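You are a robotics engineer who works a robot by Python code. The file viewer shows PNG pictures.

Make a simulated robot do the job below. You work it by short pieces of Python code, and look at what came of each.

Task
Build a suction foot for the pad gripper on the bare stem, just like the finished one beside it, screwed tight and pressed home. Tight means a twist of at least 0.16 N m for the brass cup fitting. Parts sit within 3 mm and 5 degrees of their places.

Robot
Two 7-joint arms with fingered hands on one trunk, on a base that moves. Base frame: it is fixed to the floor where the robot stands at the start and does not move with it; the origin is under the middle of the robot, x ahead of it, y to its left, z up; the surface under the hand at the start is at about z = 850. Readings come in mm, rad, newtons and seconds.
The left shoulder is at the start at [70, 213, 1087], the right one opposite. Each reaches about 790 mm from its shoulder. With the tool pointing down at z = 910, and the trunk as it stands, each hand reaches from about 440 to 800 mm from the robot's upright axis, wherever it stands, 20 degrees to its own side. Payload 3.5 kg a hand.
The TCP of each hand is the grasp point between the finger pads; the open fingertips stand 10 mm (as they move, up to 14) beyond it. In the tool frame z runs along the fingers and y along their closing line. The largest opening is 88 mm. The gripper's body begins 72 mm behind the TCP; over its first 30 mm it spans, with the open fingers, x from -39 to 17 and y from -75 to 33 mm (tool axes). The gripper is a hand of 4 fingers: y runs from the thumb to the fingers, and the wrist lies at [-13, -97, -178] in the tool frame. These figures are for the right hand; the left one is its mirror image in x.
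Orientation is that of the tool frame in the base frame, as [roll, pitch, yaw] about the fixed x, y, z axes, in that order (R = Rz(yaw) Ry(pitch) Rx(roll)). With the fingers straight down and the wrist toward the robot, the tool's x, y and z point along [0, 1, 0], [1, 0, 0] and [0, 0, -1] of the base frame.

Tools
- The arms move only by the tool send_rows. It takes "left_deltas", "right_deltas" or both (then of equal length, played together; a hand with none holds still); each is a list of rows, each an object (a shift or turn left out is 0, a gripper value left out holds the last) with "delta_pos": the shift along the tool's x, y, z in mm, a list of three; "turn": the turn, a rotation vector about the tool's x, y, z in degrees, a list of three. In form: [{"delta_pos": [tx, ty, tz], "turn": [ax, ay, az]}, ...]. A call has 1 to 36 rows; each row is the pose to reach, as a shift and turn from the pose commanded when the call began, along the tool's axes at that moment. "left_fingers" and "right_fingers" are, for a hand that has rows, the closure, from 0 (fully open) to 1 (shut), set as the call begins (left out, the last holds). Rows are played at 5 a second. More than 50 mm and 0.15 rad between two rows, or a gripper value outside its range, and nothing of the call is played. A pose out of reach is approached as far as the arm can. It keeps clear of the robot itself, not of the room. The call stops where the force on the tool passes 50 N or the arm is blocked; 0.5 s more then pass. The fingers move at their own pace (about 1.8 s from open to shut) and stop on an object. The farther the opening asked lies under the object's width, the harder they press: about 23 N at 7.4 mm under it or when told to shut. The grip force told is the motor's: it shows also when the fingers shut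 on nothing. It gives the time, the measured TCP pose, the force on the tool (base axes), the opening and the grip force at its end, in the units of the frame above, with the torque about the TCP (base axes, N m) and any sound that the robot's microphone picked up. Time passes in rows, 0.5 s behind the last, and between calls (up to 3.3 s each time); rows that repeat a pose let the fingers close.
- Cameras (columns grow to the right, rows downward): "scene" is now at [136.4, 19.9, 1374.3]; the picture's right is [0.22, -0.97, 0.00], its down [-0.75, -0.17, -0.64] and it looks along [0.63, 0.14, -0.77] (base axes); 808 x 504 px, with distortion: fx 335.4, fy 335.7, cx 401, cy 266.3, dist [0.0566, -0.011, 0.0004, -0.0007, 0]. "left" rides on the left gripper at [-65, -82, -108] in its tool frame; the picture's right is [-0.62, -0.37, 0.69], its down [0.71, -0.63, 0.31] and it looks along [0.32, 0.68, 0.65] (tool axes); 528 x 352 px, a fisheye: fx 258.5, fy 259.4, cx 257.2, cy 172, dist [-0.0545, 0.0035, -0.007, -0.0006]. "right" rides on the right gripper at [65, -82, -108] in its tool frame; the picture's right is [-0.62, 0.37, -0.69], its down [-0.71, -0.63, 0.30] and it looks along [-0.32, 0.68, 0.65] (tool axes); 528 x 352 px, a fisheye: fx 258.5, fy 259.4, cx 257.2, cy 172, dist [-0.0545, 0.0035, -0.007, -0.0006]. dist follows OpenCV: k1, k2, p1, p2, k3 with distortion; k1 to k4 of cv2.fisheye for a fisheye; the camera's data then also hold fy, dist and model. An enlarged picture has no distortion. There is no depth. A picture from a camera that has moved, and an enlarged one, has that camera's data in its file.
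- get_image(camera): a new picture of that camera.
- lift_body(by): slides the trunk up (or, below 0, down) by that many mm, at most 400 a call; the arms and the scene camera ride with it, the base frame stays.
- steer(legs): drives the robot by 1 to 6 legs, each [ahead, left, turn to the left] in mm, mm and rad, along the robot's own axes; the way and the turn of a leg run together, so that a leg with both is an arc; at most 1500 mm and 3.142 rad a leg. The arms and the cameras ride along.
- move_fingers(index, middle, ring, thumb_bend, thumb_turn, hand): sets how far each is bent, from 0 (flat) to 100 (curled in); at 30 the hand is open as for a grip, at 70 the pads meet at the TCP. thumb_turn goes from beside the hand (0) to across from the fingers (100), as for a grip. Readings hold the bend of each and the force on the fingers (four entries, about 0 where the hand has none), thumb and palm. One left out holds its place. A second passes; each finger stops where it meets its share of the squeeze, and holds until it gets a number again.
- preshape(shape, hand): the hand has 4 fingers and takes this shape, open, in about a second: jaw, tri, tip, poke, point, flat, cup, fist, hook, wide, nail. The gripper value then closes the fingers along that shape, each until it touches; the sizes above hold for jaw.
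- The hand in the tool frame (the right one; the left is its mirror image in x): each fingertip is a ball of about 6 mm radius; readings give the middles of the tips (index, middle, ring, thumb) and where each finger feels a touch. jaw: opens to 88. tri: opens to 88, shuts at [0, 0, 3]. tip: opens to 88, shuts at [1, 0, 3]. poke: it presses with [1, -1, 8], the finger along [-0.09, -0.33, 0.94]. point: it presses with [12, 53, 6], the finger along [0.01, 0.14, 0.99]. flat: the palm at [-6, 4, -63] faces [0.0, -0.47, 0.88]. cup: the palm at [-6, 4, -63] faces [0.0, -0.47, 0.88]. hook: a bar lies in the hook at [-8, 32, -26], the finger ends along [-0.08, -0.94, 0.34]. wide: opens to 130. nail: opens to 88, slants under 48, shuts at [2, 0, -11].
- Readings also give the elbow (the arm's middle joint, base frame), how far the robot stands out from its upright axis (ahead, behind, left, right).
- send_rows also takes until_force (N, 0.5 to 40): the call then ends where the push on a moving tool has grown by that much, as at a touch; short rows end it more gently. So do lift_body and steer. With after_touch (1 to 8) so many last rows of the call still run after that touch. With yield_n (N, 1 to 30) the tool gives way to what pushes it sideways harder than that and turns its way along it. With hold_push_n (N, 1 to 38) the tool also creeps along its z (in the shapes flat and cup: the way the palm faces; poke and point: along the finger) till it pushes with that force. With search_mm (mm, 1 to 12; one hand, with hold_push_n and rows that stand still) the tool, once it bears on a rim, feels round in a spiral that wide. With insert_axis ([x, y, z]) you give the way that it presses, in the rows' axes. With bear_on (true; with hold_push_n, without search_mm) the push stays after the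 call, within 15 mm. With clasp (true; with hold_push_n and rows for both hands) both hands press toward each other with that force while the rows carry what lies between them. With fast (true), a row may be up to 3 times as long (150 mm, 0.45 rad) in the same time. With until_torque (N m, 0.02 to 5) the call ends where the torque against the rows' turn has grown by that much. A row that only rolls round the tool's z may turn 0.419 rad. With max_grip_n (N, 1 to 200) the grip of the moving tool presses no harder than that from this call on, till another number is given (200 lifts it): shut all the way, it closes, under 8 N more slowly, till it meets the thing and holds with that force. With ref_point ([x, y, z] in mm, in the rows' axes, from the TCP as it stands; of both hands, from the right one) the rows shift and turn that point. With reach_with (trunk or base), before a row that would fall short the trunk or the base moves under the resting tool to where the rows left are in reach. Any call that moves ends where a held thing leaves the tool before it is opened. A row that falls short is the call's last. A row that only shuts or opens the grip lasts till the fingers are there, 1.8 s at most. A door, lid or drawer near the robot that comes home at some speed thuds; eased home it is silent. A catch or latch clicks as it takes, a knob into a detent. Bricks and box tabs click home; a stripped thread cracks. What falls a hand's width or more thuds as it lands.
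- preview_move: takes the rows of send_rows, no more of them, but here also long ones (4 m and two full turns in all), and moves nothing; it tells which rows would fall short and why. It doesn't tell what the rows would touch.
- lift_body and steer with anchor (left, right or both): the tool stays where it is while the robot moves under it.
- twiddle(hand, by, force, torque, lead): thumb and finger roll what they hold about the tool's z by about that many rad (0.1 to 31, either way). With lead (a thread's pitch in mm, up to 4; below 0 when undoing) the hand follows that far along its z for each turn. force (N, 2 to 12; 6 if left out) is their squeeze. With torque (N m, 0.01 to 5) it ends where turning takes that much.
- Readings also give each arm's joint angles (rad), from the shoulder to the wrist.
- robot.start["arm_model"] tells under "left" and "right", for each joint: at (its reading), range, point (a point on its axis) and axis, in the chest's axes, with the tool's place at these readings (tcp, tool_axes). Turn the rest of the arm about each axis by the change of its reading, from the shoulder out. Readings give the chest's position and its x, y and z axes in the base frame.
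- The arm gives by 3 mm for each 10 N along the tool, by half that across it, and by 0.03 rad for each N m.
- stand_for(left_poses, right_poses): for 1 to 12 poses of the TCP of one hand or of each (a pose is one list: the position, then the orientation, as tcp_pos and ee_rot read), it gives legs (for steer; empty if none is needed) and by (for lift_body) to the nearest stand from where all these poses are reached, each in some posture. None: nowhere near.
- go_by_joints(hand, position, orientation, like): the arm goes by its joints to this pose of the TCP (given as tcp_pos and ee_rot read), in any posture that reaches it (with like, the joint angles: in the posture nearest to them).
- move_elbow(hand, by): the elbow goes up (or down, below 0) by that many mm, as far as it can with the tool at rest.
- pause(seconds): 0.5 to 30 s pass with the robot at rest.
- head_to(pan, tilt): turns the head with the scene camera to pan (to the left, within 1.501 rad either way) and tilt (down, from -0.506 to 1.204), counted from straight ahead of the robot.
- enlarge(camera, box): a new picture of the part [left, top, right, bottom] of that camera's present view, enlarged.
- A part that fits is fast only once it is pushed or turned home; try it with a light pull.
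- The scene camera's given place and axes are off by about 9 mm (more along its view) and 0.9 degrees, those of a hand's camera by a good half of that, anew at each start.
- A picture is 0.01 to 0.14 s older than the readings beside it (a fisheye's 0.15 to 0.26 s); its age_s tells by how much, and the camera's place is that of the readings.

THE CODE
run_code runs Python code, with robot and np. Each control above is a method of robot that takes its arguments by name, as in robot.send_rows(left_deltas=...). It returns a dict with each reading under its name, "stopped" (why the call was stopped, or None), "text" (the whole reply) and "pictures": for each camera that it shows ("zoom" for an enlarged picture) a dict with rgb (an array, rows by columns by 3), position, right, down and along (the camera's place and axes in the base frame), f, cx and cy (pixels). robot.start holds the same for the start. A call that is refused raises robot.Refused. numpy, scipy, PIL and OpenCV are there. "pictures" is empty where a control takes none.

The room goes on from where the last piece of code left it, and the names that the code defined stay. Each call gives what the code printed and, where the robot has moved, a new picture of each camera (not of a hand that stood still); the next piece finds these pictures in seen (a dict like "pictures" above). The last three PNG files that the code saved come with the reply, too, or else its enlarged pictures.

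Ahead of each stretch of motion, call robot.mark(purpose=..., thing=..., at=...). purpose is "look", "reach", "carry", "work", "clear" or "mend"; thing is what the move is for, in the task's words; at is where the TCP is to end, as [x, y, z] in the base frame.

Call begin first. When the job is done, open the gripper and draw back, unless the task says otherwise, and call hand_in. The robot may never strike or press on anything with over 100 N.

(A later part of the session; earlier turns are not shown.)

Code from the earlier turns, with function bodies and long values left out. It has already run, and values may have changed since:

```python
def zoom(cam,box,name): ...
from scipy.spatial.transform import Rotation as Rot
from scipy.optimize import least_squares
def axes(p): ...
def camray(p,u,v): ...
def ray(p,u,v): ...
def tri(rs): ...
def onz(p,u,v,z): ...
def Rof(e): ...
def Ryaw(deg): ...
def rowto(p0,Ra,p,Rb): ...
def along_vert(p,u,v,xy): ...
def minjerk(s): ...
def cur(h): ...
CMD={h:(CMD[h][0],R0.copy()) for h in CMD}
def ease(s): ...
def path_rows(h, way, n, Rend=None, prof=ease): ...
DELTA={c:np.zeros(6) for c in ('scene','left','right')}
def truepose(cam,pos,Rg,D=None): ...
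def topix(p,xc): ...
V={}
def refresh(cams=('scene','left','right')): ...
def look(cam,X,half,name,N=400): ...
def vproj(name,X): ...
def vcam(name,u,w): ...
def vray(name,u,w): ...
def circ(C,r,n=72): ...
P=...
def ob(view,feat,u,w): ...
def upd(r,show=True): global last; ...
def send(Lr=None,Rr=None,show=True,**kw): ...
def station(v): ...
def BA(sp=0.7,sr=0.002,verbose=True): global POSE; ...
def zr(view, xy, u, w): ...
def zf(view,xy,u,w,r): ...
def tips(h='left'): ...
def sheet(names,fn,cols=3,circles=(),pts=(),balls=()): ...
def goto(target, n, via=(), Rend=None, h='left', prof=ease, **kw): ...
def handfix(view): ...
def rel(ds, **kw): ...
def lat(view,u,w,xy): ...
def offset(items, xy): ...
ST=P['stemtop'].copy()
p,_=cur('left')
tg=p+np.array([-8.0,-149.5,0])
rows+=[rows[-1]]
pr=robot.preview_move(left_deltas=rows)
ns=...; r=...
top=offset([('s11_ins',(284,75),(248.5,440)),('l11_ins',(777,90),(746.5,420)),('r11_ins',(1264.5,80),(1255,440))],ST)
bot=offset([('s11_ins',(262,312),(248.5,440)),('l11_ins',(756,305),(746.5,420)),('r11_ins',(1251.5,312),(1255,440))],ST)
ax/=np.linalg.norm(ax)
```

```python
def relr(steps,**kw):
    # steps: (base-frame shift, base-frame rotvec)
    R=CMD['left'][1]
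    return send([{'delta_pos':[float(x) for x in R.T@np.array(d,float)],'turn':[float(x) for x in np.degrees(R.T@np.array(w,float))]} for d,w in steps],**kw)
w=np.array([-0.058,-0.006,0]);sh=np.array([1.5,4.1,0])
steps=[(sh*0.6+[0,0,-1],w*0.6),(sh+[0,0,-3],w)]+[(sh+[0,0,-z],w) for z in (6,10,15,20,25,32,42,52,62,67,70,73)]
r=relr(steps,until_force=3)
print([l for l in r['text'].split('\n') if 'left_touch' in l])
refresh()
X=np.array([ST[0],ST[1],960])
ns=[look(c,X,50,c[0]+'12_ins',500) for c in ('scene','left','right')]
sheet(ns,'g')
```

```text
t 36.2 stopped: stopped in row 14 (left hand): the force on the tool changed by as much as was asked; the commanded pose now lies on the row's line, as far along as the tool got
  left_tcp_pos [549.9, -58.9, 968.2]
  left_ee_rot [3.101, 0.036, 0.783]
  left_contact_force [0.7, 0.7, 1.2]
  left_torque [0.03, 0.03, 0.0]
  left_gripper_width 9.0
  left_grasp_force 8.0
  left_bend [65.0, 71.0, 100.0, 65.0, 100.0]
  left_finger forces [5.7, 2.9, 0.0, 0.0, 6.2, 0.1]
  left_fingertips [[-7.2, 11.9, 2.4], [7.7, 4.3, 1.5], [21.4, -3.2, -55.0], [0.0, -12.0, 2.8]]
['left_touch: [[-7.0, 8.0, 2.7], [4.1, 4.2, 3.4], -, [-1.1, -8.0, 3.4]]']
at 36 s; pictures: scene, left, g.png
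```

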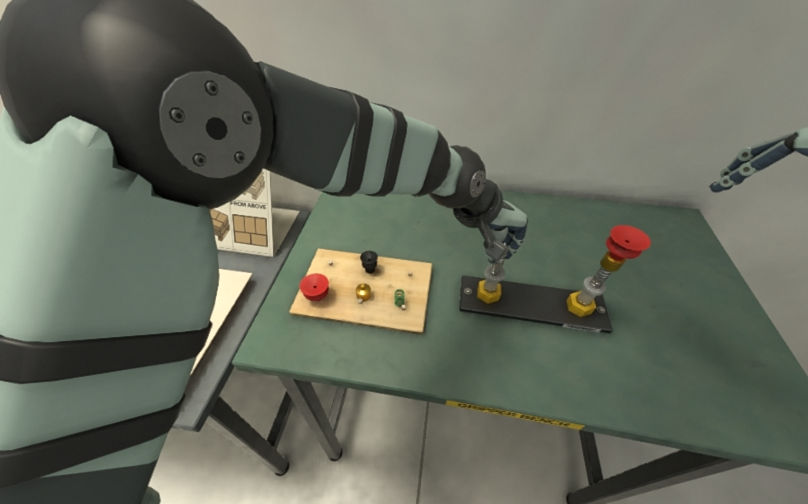

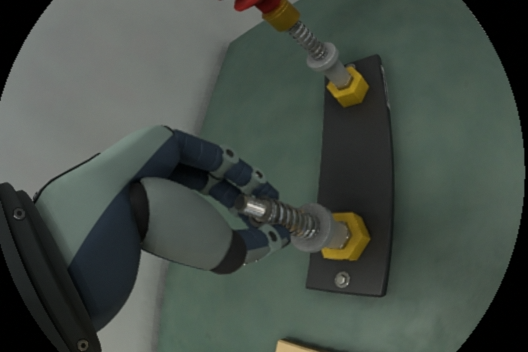

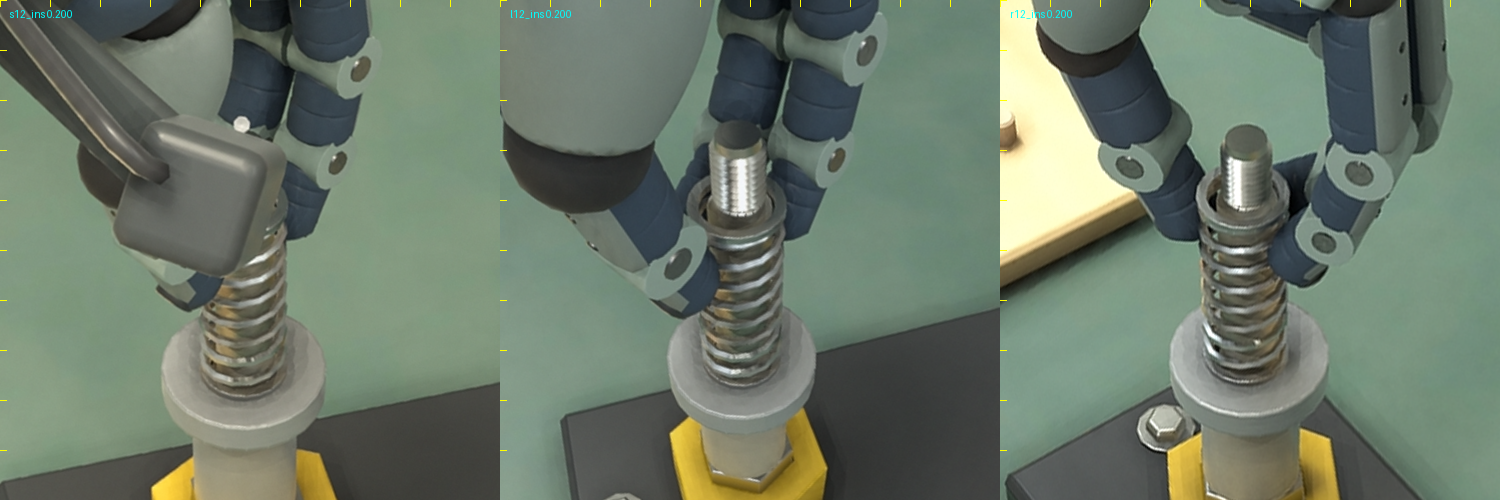

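```python
F=P['barb'].copy()
def vonz(view,u,w,z):
    N=V[view]['N'];o,d=vray(view,u%N,w%N);return o+d*(z-o[2])/d[2]
for v,pts_ in (('l1_barb',[(985,191),(1055,262),(977,323),(906,257)]),('r0_barb',[(996,170),(1069,242),(990,305),(917,234)])):
    Q=np.array([vonz(v,*q,879.8) for q in pts_])
    a1=np.degrees(np.arctan2(*(Q[0]-Q[2])[[1,0]]));a2=np.degrees(np.arctan2(*(Q[3]-Q[1])[[1,0]]))
    print(v,a1%30,a2%30,np.linalg.norm(Q[0]-Q[2]),np.linalg.norm(Q[3]-Q[1]))
```

```text
l1_barb 24.35490873433011 24.587903008244773 27.760160827862148 27.992532044410265
r0_barb 26.626758447561997 25.538505048811118 27.777152949709446 28.112113494659386
at 36 s; pictures: none, as the robot has not moved
```

```python
robot.mark(purpose='clear',thing='silver spring',at=[550,-59,1015])
r=send([{'delta_pos':[0,0,0]}],left_fingers=0.55,show=False)
robot.mark(purpose='reach',thing='brass cup fitting',at=[490,161,876])
p,_=cur('left');CMD['left']=(p,CMD['left'][1])
tg=np.array([F[0]-0.3,F[1]+1.2,930.0])
rows=path_rows('left',[p+[0,0,80],p+[0,5,120],(tg[0]+5,tg[1]-20,1030),tg],15,Ryaw(-50))
print([np.round(p+CMD['left'][1]@w['delta_pos'],0).tolist() for w in rows])
pr=robot.preview_move(left_deltas=rows);print(pr['text'])
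if 'every row is in reach' in pr['text']:
    r=send(rows,show=False)
    upd(robot.preshape(shape='tip',hand='left'))
    refresh()
    ns=[look('left',P[k],20,f'l13_{k}') for k in ['barb','peg1','redhole']]+[look('left',(ST[0],ST[1],880),40,'l13_x'),look('right',(ST[0],ST[1],955),55,'r13_st'),look('scene',(ST[0],ST[1],955),55,'s13_st')]
    sheet(ns,'g')
```

```text
[[550.0, -57.0, 971.0], [550.0, -57.0, 982.0], [550.0, -56.0, 999.0], [548.0, -51.0, 1021.0], [543.0, -32.0, 1041.0], [535.0, -2.0, 1046.0], [526.0, 30.0, 1041.0], [518.0, 61.0, 1030.0], [510.0, 91.0, 1015.0], [503.0, 116.0, 997.0], [497.0, 135.0, 978.0], [493.0, 149.0, 959.0], [491.0, 157.0, 944.0], [490.0, 160.0, 934.0], [490.0, 161.0, 930.0]]
every row is in reach
left fingertips at the last pose, as now bent (base frame): [[501.0, 135.0, 927.0], [513.0, 146.0, 927.0], [503.0, 178.0, 978.0], [474.0, 180.0, 928.0]]
t 42.1 stopped: None
  left_tcp_pos [490.8, 158.9, 931.5]
  left_ee_rot [-3.142, 0.004, 0.698]
  left_contact_force [0.5, -0.3, 0.3]
  left_torque [0.02, 0.03, 0.0]
  left_gripper_width 77.7
  left_grasp_force 0.1
  left_bend [32.0, 90.0, 95.0, 36.0, 98.0]
  left_finger forces [0.0, 0.1, 0.0, 0.0, 0.1, 0.0]
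  left_fingertips [[-1.2, 46.7, 3.6], [7.4, -2.8, -36.5], [21.3, -6.1, -47.0], [-0.4, -49.0, 0.5]]
at 43 s; pictures: scene, left, g.png
```

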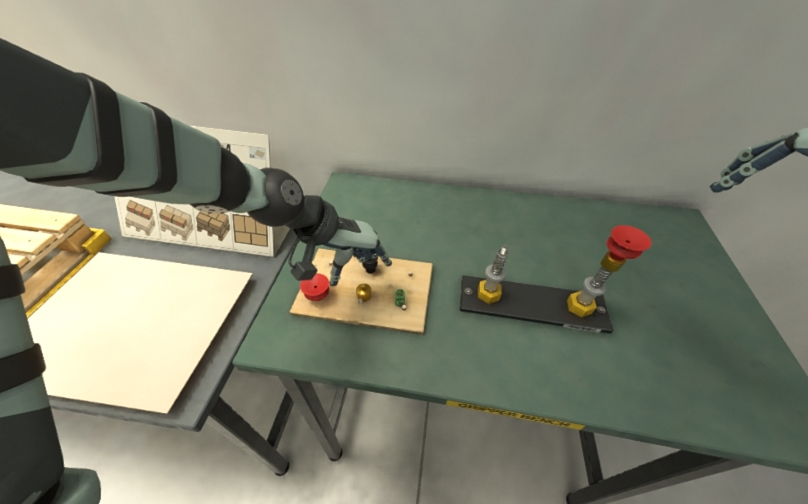

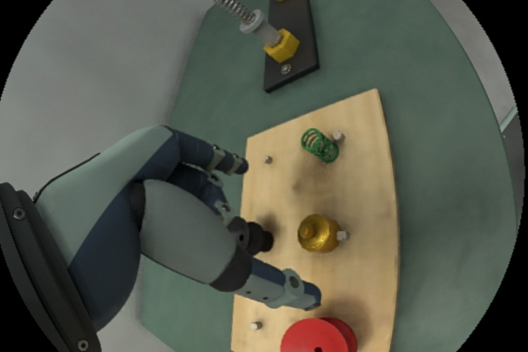

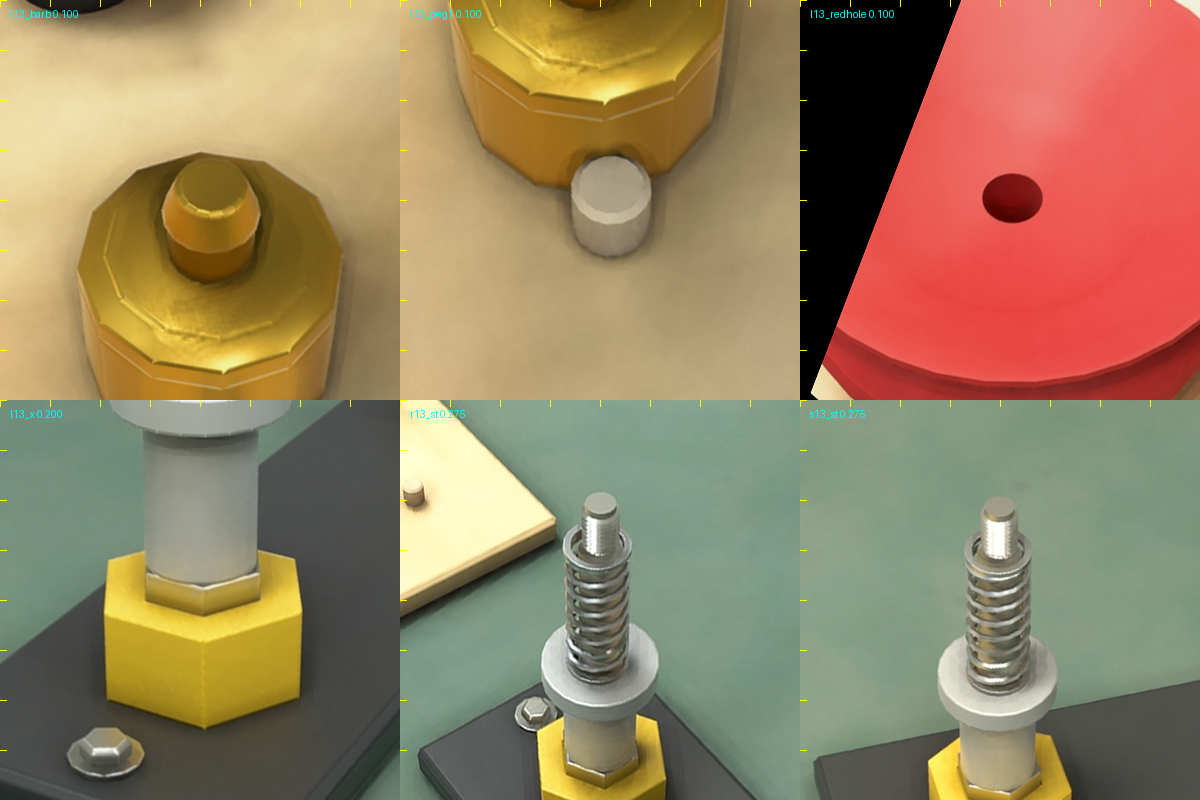

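```python
for a in [('l13_barb','barb',211.5,185),('l13_peg1','peg1',611,183),('l13_redhole','redhole',1012.3,198),('l13_x','screw',106,737.5)]: ob(*a)
BA(sp=1.1,verbose=False)
p,R=handfix('l13_barb');F=P['barb'].copy();q=R.T@(F-p);print('hand',p,'barb top',F,'in tool',q)
# barb top is 32 above the base; want base 13.3 below the TCP
d=np.array([q[0]+0.7,q[1]+0.0,q[2]+32-13.3]);print(d)
rows=[{'delta_pos':[float(d[0]*min(1,2*ease(i/7))),float(d[1]*min(1,2*ease(i/7))),float(d[2]*ease(i/7))]} for i in range(1,8)]
rows+=[rows[-1]]
r=send(rows,left_fingers=0.52)
refresh(('scene','left'))
T=tips()
ns=[look('left',P[k],20,f'l14_{k}') for k in ['barb','peg1','redhole']]+[look('left',P['screw'],20,'l14_screw'),look('left',F-[0,0,18],40,'l14_w'),look('scene',F-[0,0,18],40,'s14_w')]
sheet(ns,'g',balls=T[[0,3]])
```

```text
hand [490.21 159.79 930.96] barb top [490.05 158.92 893.68] in tool [-0.54  0.57 37.28]
[ 0.16  0.57 55.98]
t 47.0 stopped: None
  left_tcp_pos [491.2, 158.9, 873.8]
  left_ee_rot [-3.142, 0.004, 0.698]
  left_contact_force [-0.8, -0.6, -0.1]
  left_torque [0.0, 0.01, 0.02]
  left_gripper_width 41.5
  left_grasp_force 0.0
  left_bend [50.0, 93.0, 95.0, 51.0, 100.0]
  left_finger forces [0.0, 0.1, 0.0, 0.0, 0.1, 0.0]
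  left_fingertips [[1.0, 27.3, 2.9], [7.6, -2.9, -38.9], [21.2, -5.4, -46.2], [0.0, -27.0, 2.2]]
at 47 s; pictures: scene, left, g.png
```

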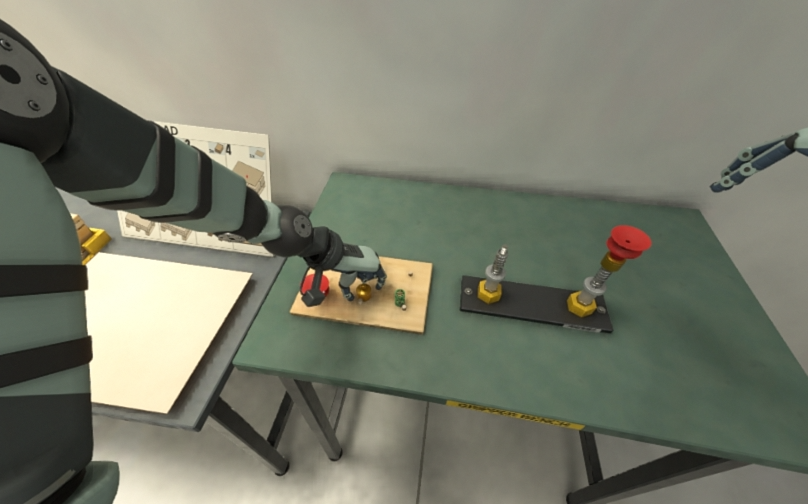

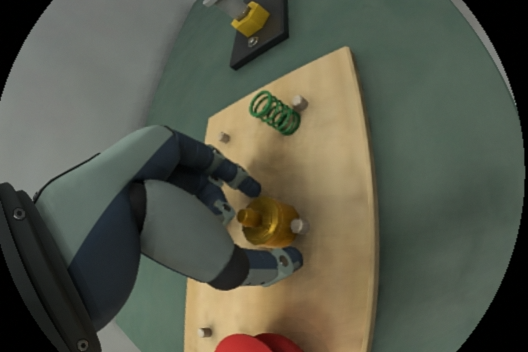

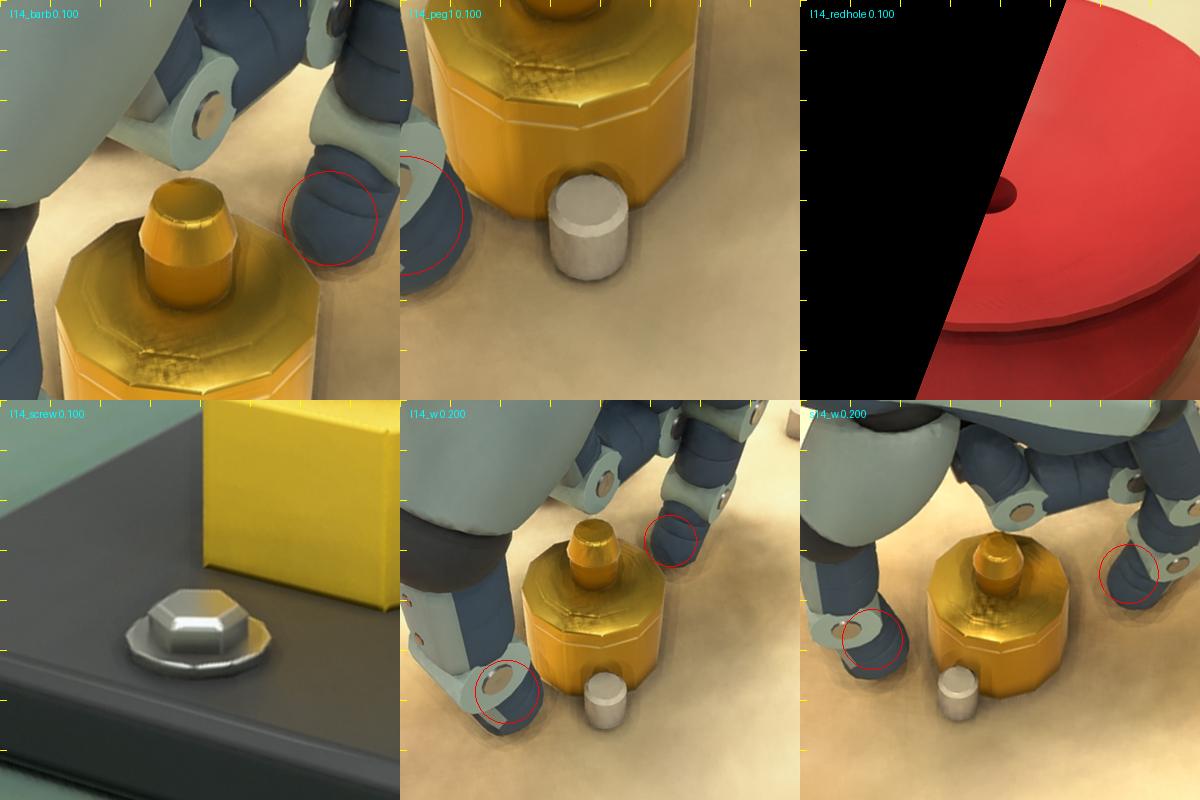

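```python
for a in [('l14_barb','barb',188.3,202),('l14_peg1','peg1',588.7,200),('l14_screw','screw',198,604),('s14_w','barb',998,548)]: ob(*a)
BA(sp=1.1,verbose=False)
p,R=handfix('l14_barb');F=P['barb'].copy();q=R.T@(F-p);print('hand',p,'barb top',F,'in tool',q, 'base below TCP',q[2]+32)
print(DELTA['left'][3:],POSE[station('l14_barb')])
```

```text
hand [491.34 158.03 873.71] barb top [490.19 159.03 893.61] in tool [ -0.32  -1.49 -19.9 ] base below TCP 12.104412067733502
[ 0.9  -0.34  3.44] [-0.   -0.    0.    0.1  -0.93 -0.11]
at 47 s; pictures: none, as the robot has not moved
```

```python
r=send([{'delta_pos':[0,-1.8,-0.6]}]*3,left_fingers=1.0,max_grip_n=12)
print([l for l in r['text'].split('\n') if 'left_touch' in l])
refresh()
T=tips()
ns=[look(c,F-[0,0,18],35,c[0]+'15_w',500) for c in ('scene','left','right')]
sheet(ns,'g',circles=[(F,3.2),(F-[0,0,32],14)])
```

```text
t 48.1 stopped: None
  left_tcp_pos [489.7, 161.4, 874.7]
  left_ee_rot [-3.142, 0.004, 0.698]
  left_contact_force [-0.2, 0.4, 0.1]
  left_torque [-0.02, 0.02, 0.0]
  left_gripper_width 21.4
  left_grasp_force 5.0
  left_bend [58.0, 93.0, 95.0, 59.0, 100.0]
  left_finger forces [0.7, 0.0, 0.1, 0.0, 1.1, 0.0]
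  left_fingertips [[0.1, 17.9, 3.9], [7.0, -2.5, -38.3], [21.2, -5.4, -46.2], [0.1, -19.1, 3.5]]
['left_touch: [[0.7, 12.4, 4.0], -, -, [-0.8, -13.3, 2.4]]']
at 48 s; pictures: scene, left, g.png
```

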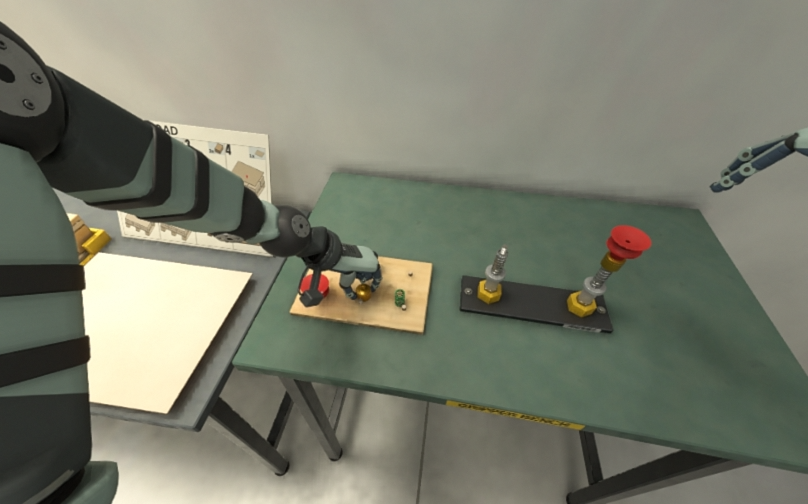

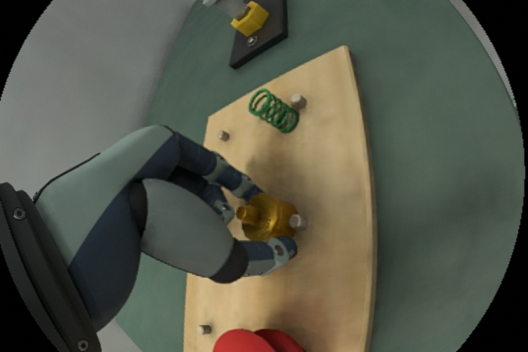

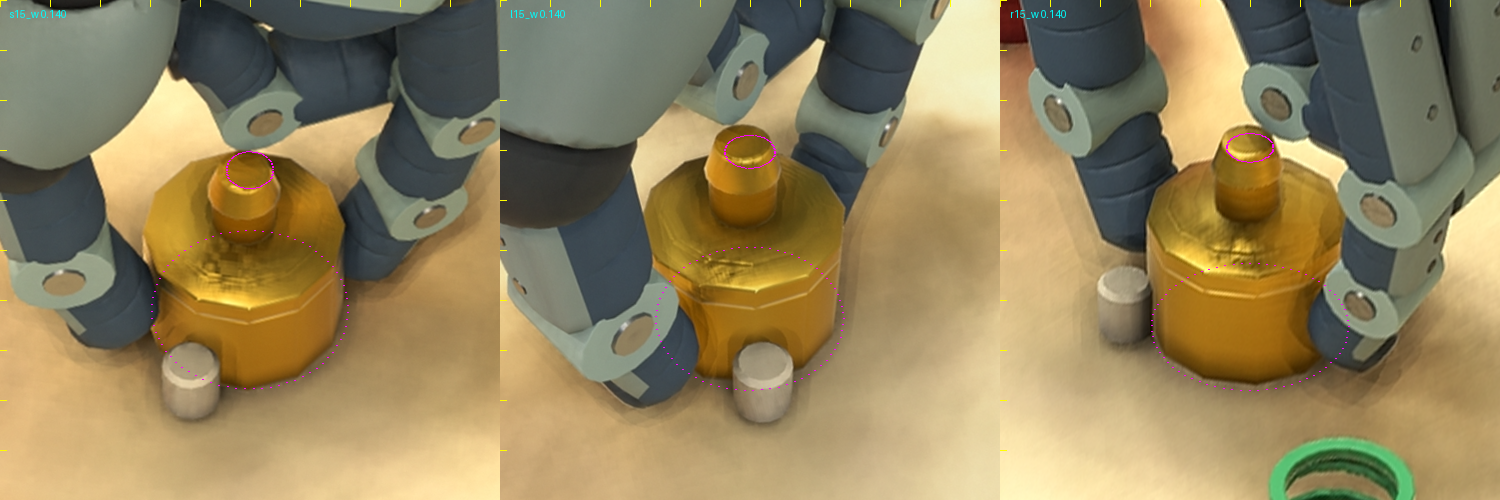

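```python
ST=P['stemtop'].copy()
robot.mark(purpose='carry',thing='brass cup fitting',at=[549,-62,1002])
p,_=cur('left');CMD['left']=(p,CMD['left'][1])
tg=np.array([550.0,-60.5,1011.0])
rows=path_rows('left',[p+[0,0,100],p+[5,-20,170],(tg[0],tg[1]+20,1060),tg],18)
rows=[{'delta_pos':[0,0,0]}]*2+rows+[rows[-1]]*2
print([np.round(p+CMD['left'][1]@w['delta_pos'],0).tolist() for w in rows])
pr=robot.preview_move(left_deltas=rows);print(pr['text'])
if 'every row is in reach' in pr['text']:
    r=send(rows)
    print([l for l in r['text'].split('\n') if 'allow' in l or 'left_joint' in l or 'left_touch' in l or 'chest pos' in l])
    refresh()
    X=ST+[0,0,12]
    ns=[look(c,X,32,c[0]+'16_ins',500) for c in ('scene','left','right')]
    sheet(ns,'g')
```

```text
[[490.0, 161.0, 875.0], [490.0, 161.0, 875.0], [490.0, 161.0, 877.0], [490.0, 161.0, 885.0], [490.0, 161.0, 897.0], [490.0, 160.0, 914.0], [491.0, 156.0, 935.0], [493.0, 149.0, 958.0], [497.0, 136.0, 981.0], [503.0, 116.0, 1001.0], [510.0, 93.0, 1017.0], [517.0, 66.0, 1028.0], [525.0, 40.0, 1034.0], [532.0, 14.0, 1037.0], [538.0, -9.0, 1036.0], [544.0, -29.0, 1032.0], [547.0, -45.0, 1026.0], [549.0, -55.0, 1019.0], [550.0, -59.0, 1013.0], [550.0, -60.0, 1011.0], [550.0, -60.0, 1011.0], [550.0, -60.0, 1011.0]]
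every row is in reach
left fingertips at the last pose, as now bent (base frame): [[562.0, -75.0, 1008.0], [554.0, -54.0, 1051.0], [563.0, -43.0, 1058.0], [538.0, -47.0, 1009.0]]
t 52.6 stopped: None
  left_tcp_pos [550.7, -62.7, 1012.1]
  left_ee_rot [-3.14, 0.004, 0.698]
  left_contact_force [0.4, -0.3, -1.6]
  left_torque [0.01, 0.02, 0.0]
  left_gripper_width 19.9
  left_grasp_force 12.2
  left_bend [61.0, 100.0, 100.0, 60.0, 100.0]
  left_finger forces [11.1, 0.0, 0.0, 0.1, 11.0, 0.0]
  left_fingertips [[0.3, 15.0, 2.9], [6.9, -2.0, -49.3], [20.4, -4.3, -54.3], [-1.2, -18.6, 1.5]]
['left_touch: [[-0.1, 12.4, 3.7], -, -, [-1.4, -14.2, 1.3]]', 'left_joint angles: [2.524, -0.162, 0.393, 1.454, -0.215, -0.468, -0.335]', "left joints allow a turn about the tool's z of: [1.047, -0.349]", 'chest position: [4.4, -1.3, 1087.2]']
at 53 s; pictures: scene, left, g.png
```

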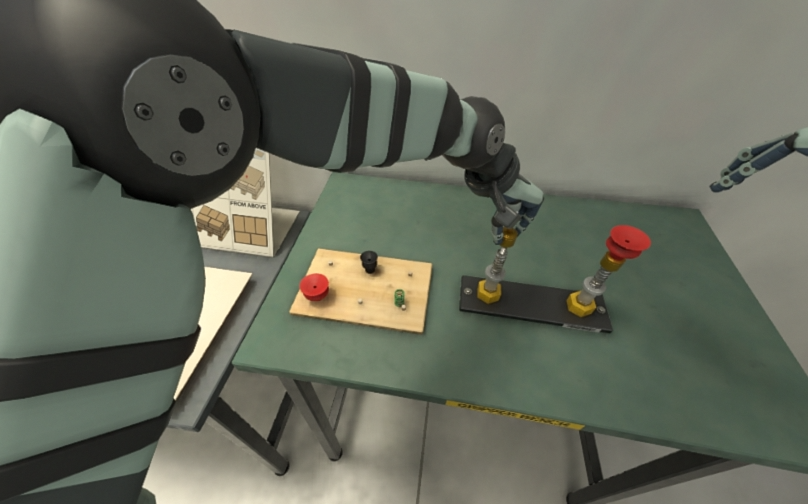

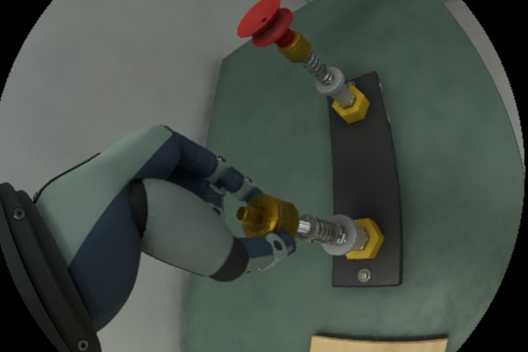

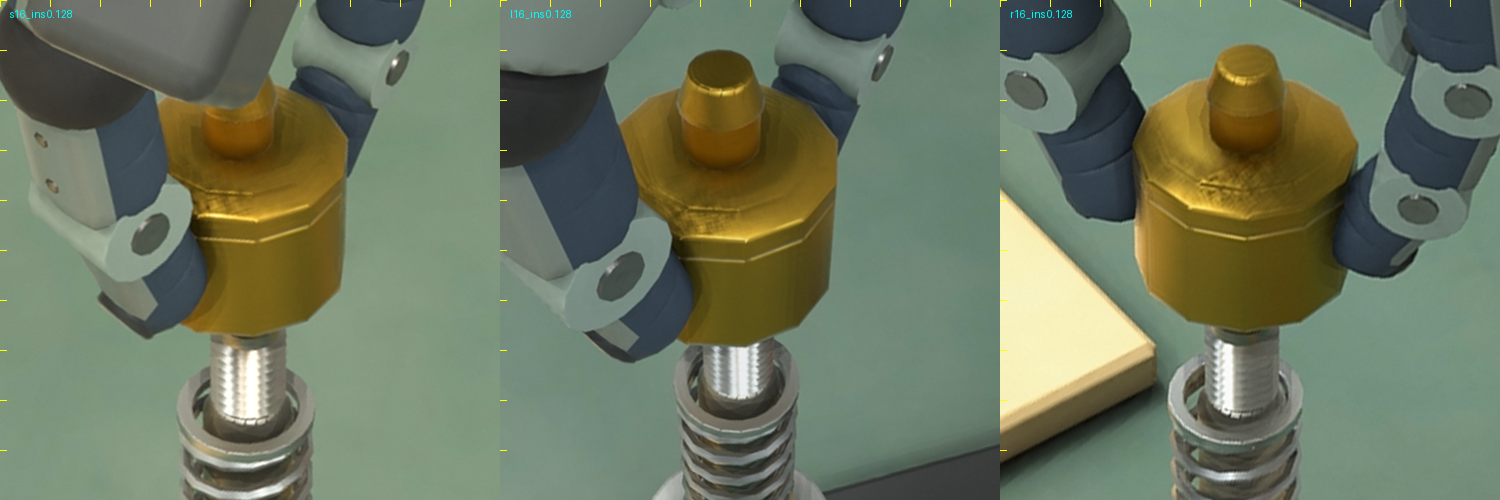

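```python
def fitpose(data,x0,stemobs):
    # data: view -> dict(top=[..],bot=[..],barb=(u,w)); stemobs: view -> (thread axis pixel, thread-end front pixel)
    sh={}
    for v,(a,e) in stemobs.items():
        n,l,_=lat(v,*a,ST);N=V[v]['N'];o,d=vray(v,e[0]%N,e[1]%N);h=np.r_[-n[1],n[0],0];h*=np.sign(h@d)
        Xe=np.array([ST[0],ST[1],ST[2]-14.0])-5*h
        up=np.cross(np.r_[n,0],d);up/=np.linalg.norm(up)
        sh[v]=-l*np.r_[n,0]+up*(up@(Xe-o))
    def model(x):
        R=Rot.from_rotvec([x[3],x[4],0]).as_matrix();a=x[5]+np.arange(12)*np.pi/6
        ring=np.c_[13.95*np.cos(a),13.95*np.sin(a),0*a]
        return dict(bot=x[:3]+ring@R.T,top=x[:3]+(ring+[0,0,x[6]])@R.T,barb=x[:3]+np.array([[0,0,32.]])@R.T)
    def res(x):
        m=model(x);r=[]
        for v,dd in data.items():
            N=V[v]['N']
            for k,pl in dd.items():
                for u,w in pl:
                    o,d=vray(v,u%N,w%N);c=np.cross(m[k]-(o+sh[v]),d);r+=list(c[np.argmin(np.linalg.norm(c,axis=1))])
        return np.r_[r,(x[6]-18.5)*0.3]
    s=least_squares(res,x0,loss='soft_l1',f_scale=0.3);x=s.x
    print('base minus stem top',x[:3]-ST,'tilt deg',np.degrees(x[3:5]),'azim',np.degrees(x[5])%30,'h',round(x[6],1),'rms',np.sqrt(np.mean(s.fun**2)*3).round(2));return x
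data={'l16_ins':dict(bot=[(745,346),(799,328),(829,288),(692,339)],top=[(741,240),(802,219),(836,178),(838,139),(812,107)],barb=[(719.5,71)]),
      'r16_ins':dict(bot=[(1242,332),(1297,324),(1340,297),(1192,322),(1152,293)],top=[(1244,222),(1301,211),(1343,185),(1358,145),(1190,210),(1150,182),(1134,145)],barb=[(1246,62)]),
      's16_ins':dict(bot=[(255,335),(309,322),(341,290)],top=[(258,222),(311,206),(344,178),(347,140)])}
so={'l16_ins':((738.5,365),(738,400)),'r16_ins':((1242.5,370),(1242,419)),'s16_ins':((248.5,370),(248,423))}
x=fitpose(data,np.r_[ST+[1,2,9],0,0,np.radians(25),18.5],so)
offset([('s16_ins',(237.5,135),(248.5,370)),('l16_ins',(721,140),(738.5,365)),('r16_ins',(1246.5,125),(1242.5,370))],ST)
```

```text
base minus stem top [1.13 1.04 9.16] tilt deg [-0.25  0.67] azim 27.41298670520227 h 18.9 rms 0.36
normals [[-0.19, -0.98], [-0.19, -0.98], [0.85, -0.53]] lat [-1.37 -1.72  0.57] -> offset [1.47 1.29] res [-0.17  0.17  0.  ]
at 53 s; pictures: none, as the robot has not moved
```

```python
sh=np.array([-1.25,-1.15,0]);w=np.radians([0.2,-0.5,0])
z0=cur('left')[0][2]
steps=[(sh+[0,0,-z],w) for z in (2,4,6,7.5,9,10,11,12,13,14,15,16,17)]
r=relr(steps,until_force=3)
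print('sank',z0-cur('left')[0][2])
refresh()
X=ST+[0,0,5]
ns=[look(c,X,32,c[0]+'17_ins',500) for c in ('scene','left','right')]
sheet(ns,'g')
```

```text
t 55.7 stopped: None
  left_tcp_pos [549.5, -63.6, 994.7]
  left_ee_rot [3.139, -0.004, 0.699]
  left_contact_force [0.3, 0.3, 1.5]
  left_torque [-0.03, 0.0, 0.06]
  left_gripper_width 20.0
  left_grasp_force 11.8
  left_bend [61.0, 100.0, 100.0, 60.0, 100.0]
  left_finger forces [11.6, 0.0, 0.0, 0.0, 11.3, 0.0]
  left_fingertips [[0.3, 15.0, 2.9], [6.9, -2.0, -49.3], [20.4, -4.3, -54.3], [0.2, -18.1, 1.5]]
sank 17.399999999999977
at 56 s; pictures: scene, left, g.png
```

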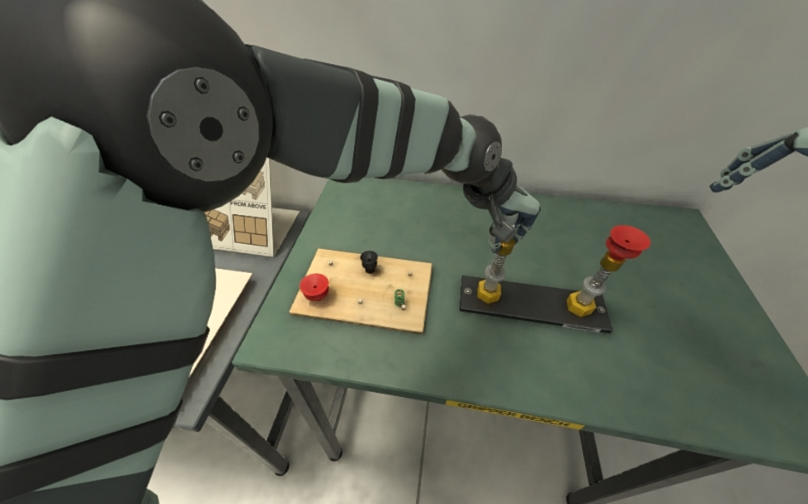

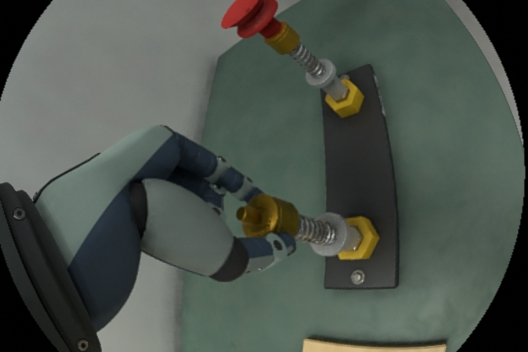

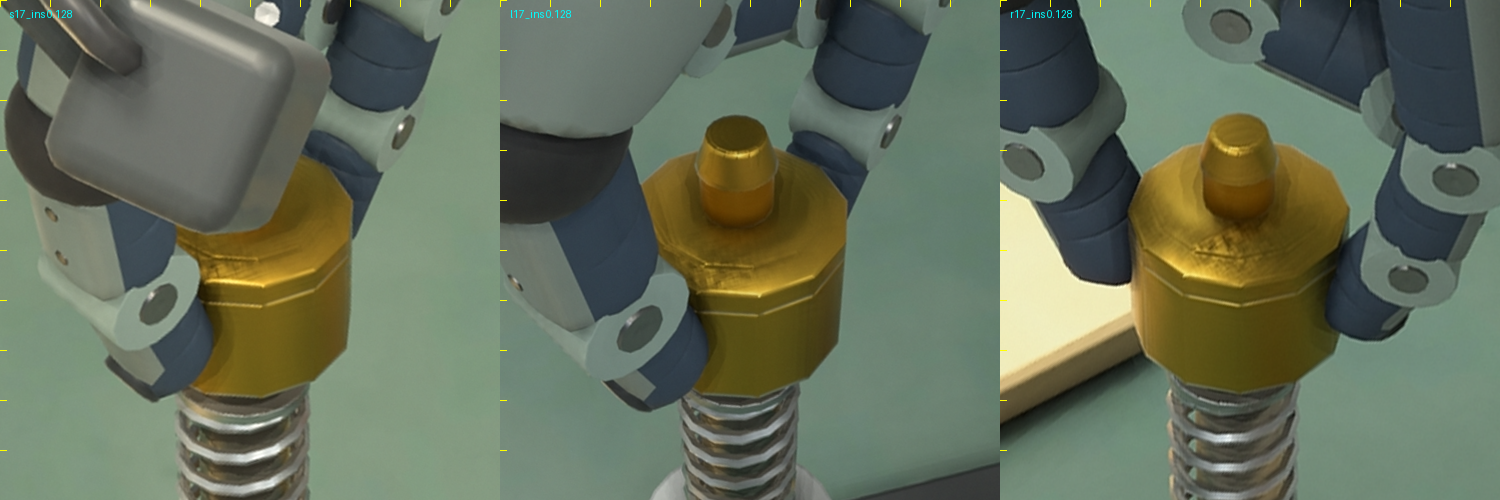

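```python
refresh(('right',));look('right',(ST[0],ST[1],968),52,'r17_h',700)
robot.mark(purpose='work',thing='brass cup fitting',at=[549,-63,989])
r=robot.twiddle(hand='left',by=6.3,force=6,torque=0.1,lead=1.5);upd(r,False);print(r['text'])
refresh()
look('right',(ST[0],ST[1],968),52,'r18_h',700)
sheet(['r17_h','r18_h'],'g')
```

```text
t: 80.1
left_tcp_pos: [550.1, -62.2, 993.2]
left_ee_rot: [3.139, -0.004, 0.699]
left_contact_force: [-0.4, -1.1, -0.1]
left_torque: [-0.01, 0.0, -0.01]
left_gripper_width: 29.2
left_grasp_force: 0.1
left_shape: tip
left_bend: [56.0, 96.0, 98.0, 55.0, 100.0]
left_finger forces: [0.0, 0.0, 0.0, 0.0, 0.1, 0.0]
left_fingertips: [[-0.1, 19.8, 4.2], [6.8, -2.3, -43.3], [21.3, -5.0, -49.6], [0.6, -21.8, 3.0]]
left_joint angles: [2.508, -0.176, 0.384, 1.489, -0.211, -0.407, -0.347]
left_elbow: [264.3, 151.1, 1305.1]
right_tcp_pos: [514.5, -296.6, 1134.6]
right_ee_rot: [-3.139, -0.001, 2.181]
right_contact_force: [0.3, 0.3, 0.2]
right_torque: [-0.01, -0.03, 0.02]
right_gripper_width: 87.8
right_grasp_force: 0.2
right_shape: jaw
right_bend: [30.0, 30.0, 30.0, 30.0, 97.0]
right_finger forces: [0.0, 0.1, 0.0, 0.0, 0.1, 0.0]
right_fingertips: [[4.8, 48.5, 1.8], [-9.3, 49.7, 2.7], [-22.3, 50.1, -0.2], [-0.3, -50.5, 0.8]]
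right_joint angles: [2.786, 0.764, 0.651, 1.477, 0.922, -0.771, -1.33]
right_elbow: [172.1, -404.7, 1290.8]
trunk travel left (down, up): [-650.0, 190.0]
robot x, y, heading: [-3.0, -2.1, 0.001]
stands out: [596.0, 265.0, 273.0, 482.0]
chest position: [4.3, -1.3, 1087.2]
chest axes: [[1.0, 0.0, -0.0031], [0.0, 1.0, 0.0015], [0.0031, -0.0015, 1.0]]
head pan, tilt: [0.225, 0.869]
fingers rolled: 6.266
strokes: 12
at 80 s; pictures: scene, left, g.png
```

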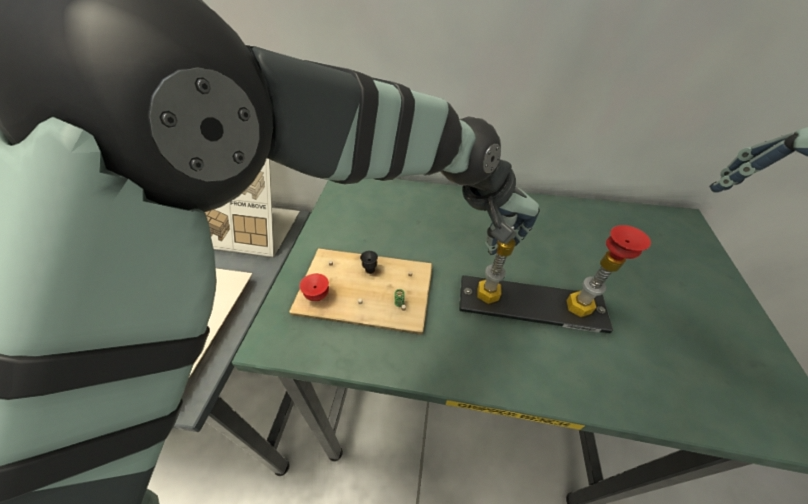

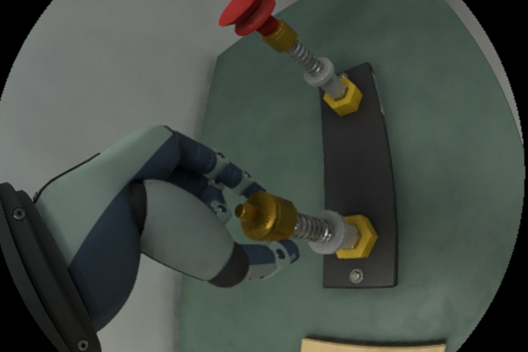

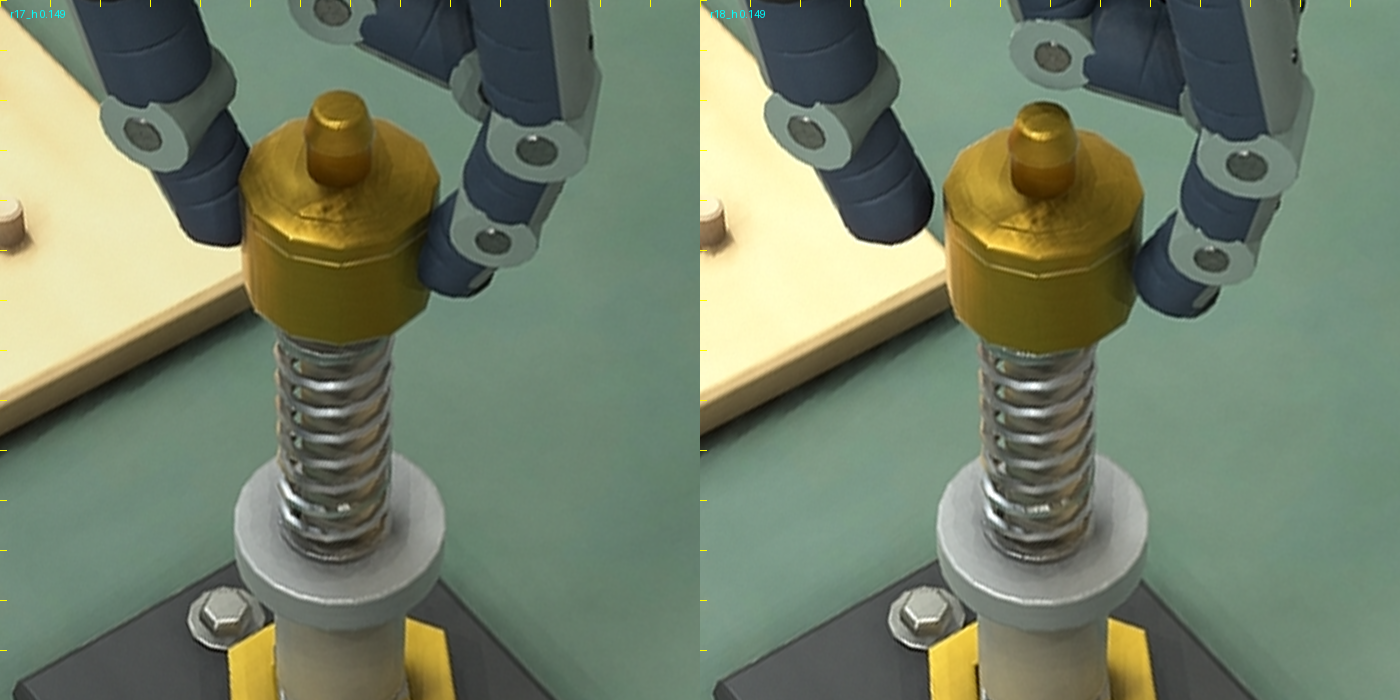

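```python
r=robot.twiddle(hand='left',by=31,force=6,torque=0.23,lead=1.5);upd(r,False)
print('\n'.join(l for l in r['text'].split('\n') if not l.startswith('right_')))
refresh()
look('right',(ST[0],ST[1],968),52,'r19_h',700)
sheet(['r18_h','r19_h'],'g')
```

```text
t: 171.2
left_tcp_pos: [549.0, -63.6, 991.3]
left_ee_rot: [-3.14, -0.003, -0.447]
left_contact_force: [-0.5, -0.3, -0.3]
left_mean force: [0.28, 0.05, -0.08]
left_torque: [0.02, -0.01, 0.01]
left_gripper_width: 30.4
left_grasp_force: 0.1
left_shape: tip
left_bend: [54.0, 93.0, 95.0, 56.0, 100.0]
left_finger forces: [0.0, 0.0, 0.0, 0.0, 0.0, 0.0]
left_fingertips: [[-0.6, 22.7, 3.7], [7.1, -3.2, -39.7], [20.7, -6.6, -46.2], [0.1, -23.5, 3.0]]
left_joint angles: [2.016, -0.105, 0.845, 0.737, 0.297, -1.368, -1.805]
left_elbow: [340.7, 162.4, 1194.8]
trunk travel left (down, up): [-650.0, 190.0]
robot x, y, heading: [-3.0, -2.1, 0.001]
stands out: [650.0, 265.0, 271.0, 482.0]
chest position: [4.7, -1.3, 1087.3]
chest axes: [[1.0, 0.0, -0.0035], [0.0, 1.0, 0.0014], [0.0035, -0.0014, 1.0]]
head pan, tilt: [0.225, 0.869]
fingers rolled: 19.111
strokes: 32
stopped: the twist at the wrist rose to the torque asked for
at 171 s; pictures: scene, left, g.png
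```

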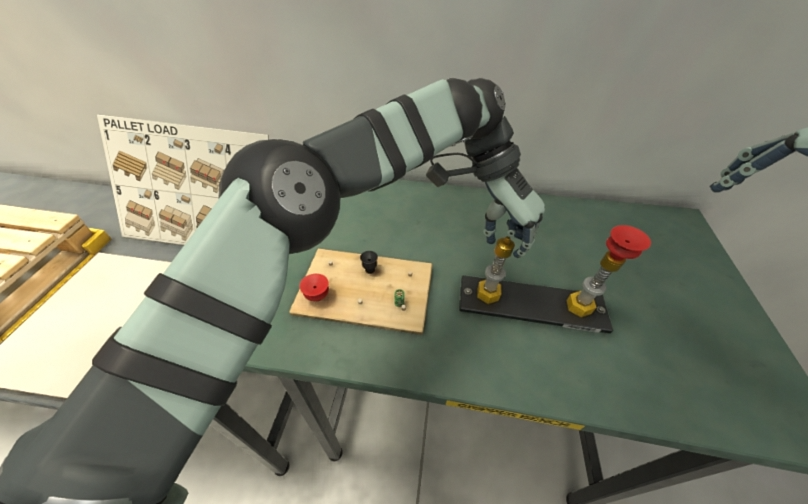

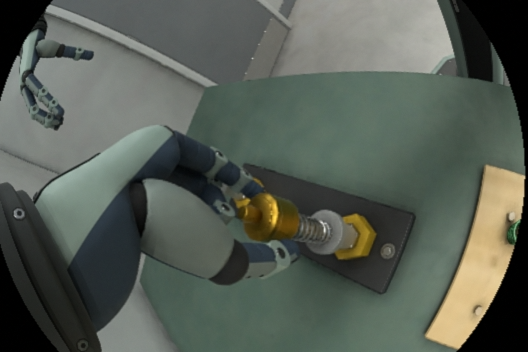

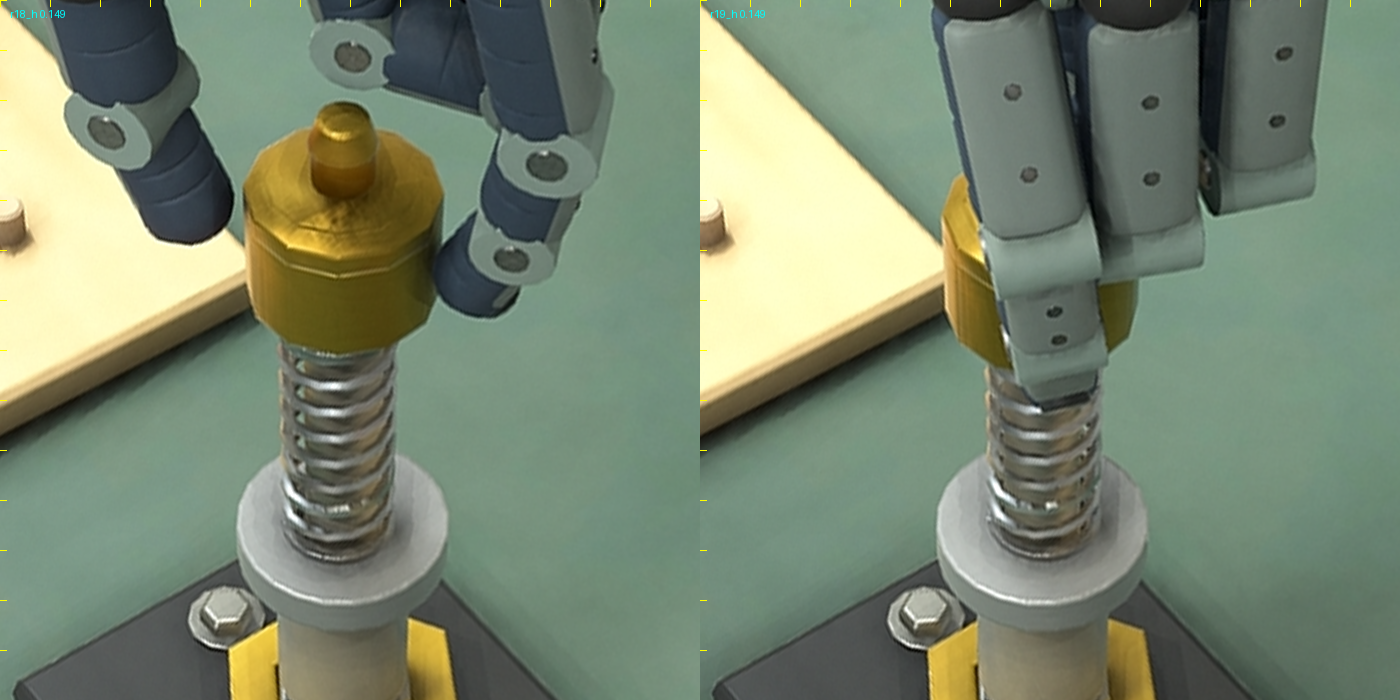

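```python
M=P['mhole']
ns=[look('scene',(ST[0],ST[1],965),55,'s19_a',700),look('scene',(M[0],M[1],965),55,'s19_m',700)]
sheet(ns,'g',circles=[((ST[0],ST[1],976.4),14),((M[0],M[1],976.4),14),((ST[0],ST[1],927),17),((M[0],M[1],927),17),((ST[0],ST[1],1008.4),3.2)])
print([k for k in r.keys()])
```

```text
['stopped', 'text', 't', 'left_tcp_pos', 'left_ee_rot', 'left_contact_force', 'left_mean force', 'left_torque', 'left_gripper_width', 'left_grasp_force', 'left_shape', 'left_bend', 'left_finger forces', 'left_fingertips', 'left_joint angles', 'left_elbow', 'right_tcp_pos', 'right_ee_rot', 'right_contact_force', 'right_mean force', 'right_torque', 'right_gripper_width', 'right_grasp_force', 'right_shape', 'right_bend', 'right_finger forces', 'right_fingertips', 'right_joint angles', 'right_elbow', 'trunk travel left (down, up)', 'robot x, y, heading', 'stands out', 'chest position', 'chest axes', 'head pan, tilt', 'fingers rolled', 'strokes', 'pictures']
at 171 s; pictures: g.png
```

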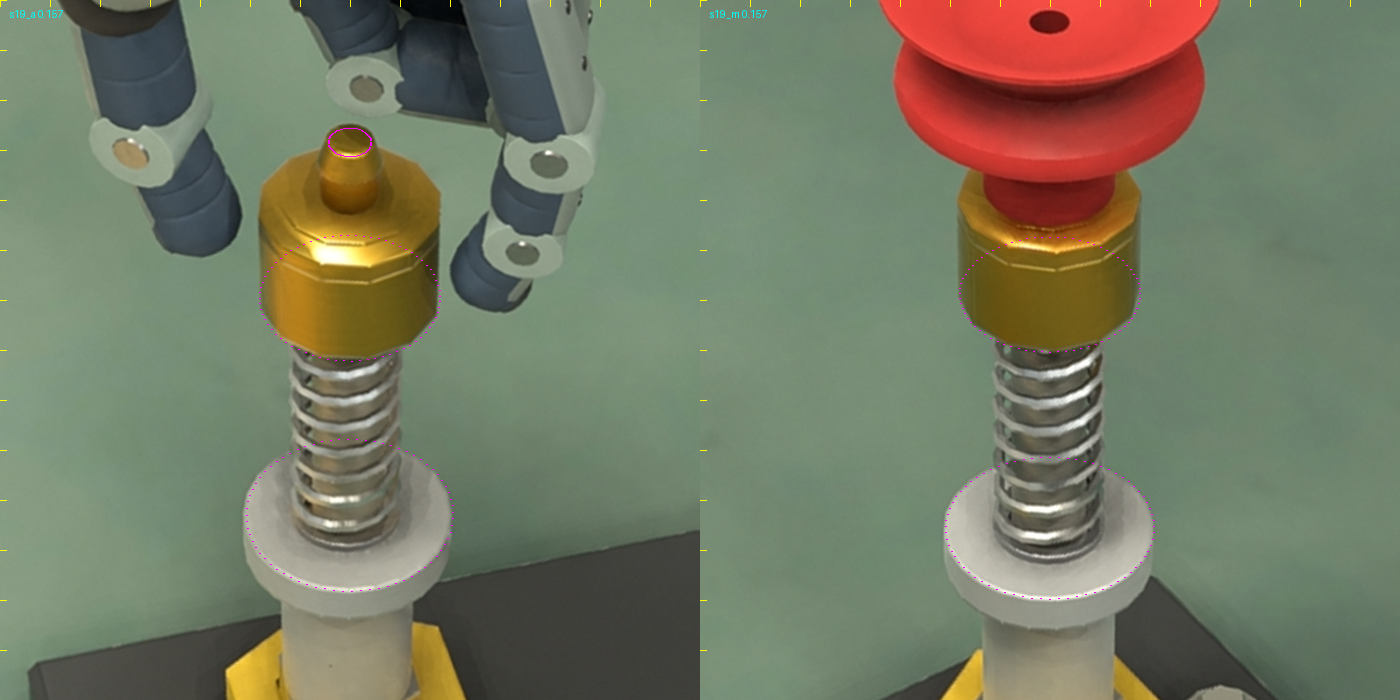

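```python
look('left',(ST[0],ST[1],990),22,'l19_f',600);look('scene',(ST[0],ST[1],990),22,'s19_f',600)
sheet(['s19_f','l19_f'],'g')
p,R=cur('left');CMD['left']=(p,R)
print(robot.preview_move(left_deltas=[{'turn':[0,0,a]} for a in (3,6,10,15)])['text'])
```

```text
every row is in reach
left fingertips at the last pose, as now bent (base frame): [[534.0, -79.0, 988.0], [556.0, -64.0, 1032.0], [568.0, -71.0, 1038.0], [564.0, -45.0, 989.0]]
at 171 s; pictures: scene, g.png
```

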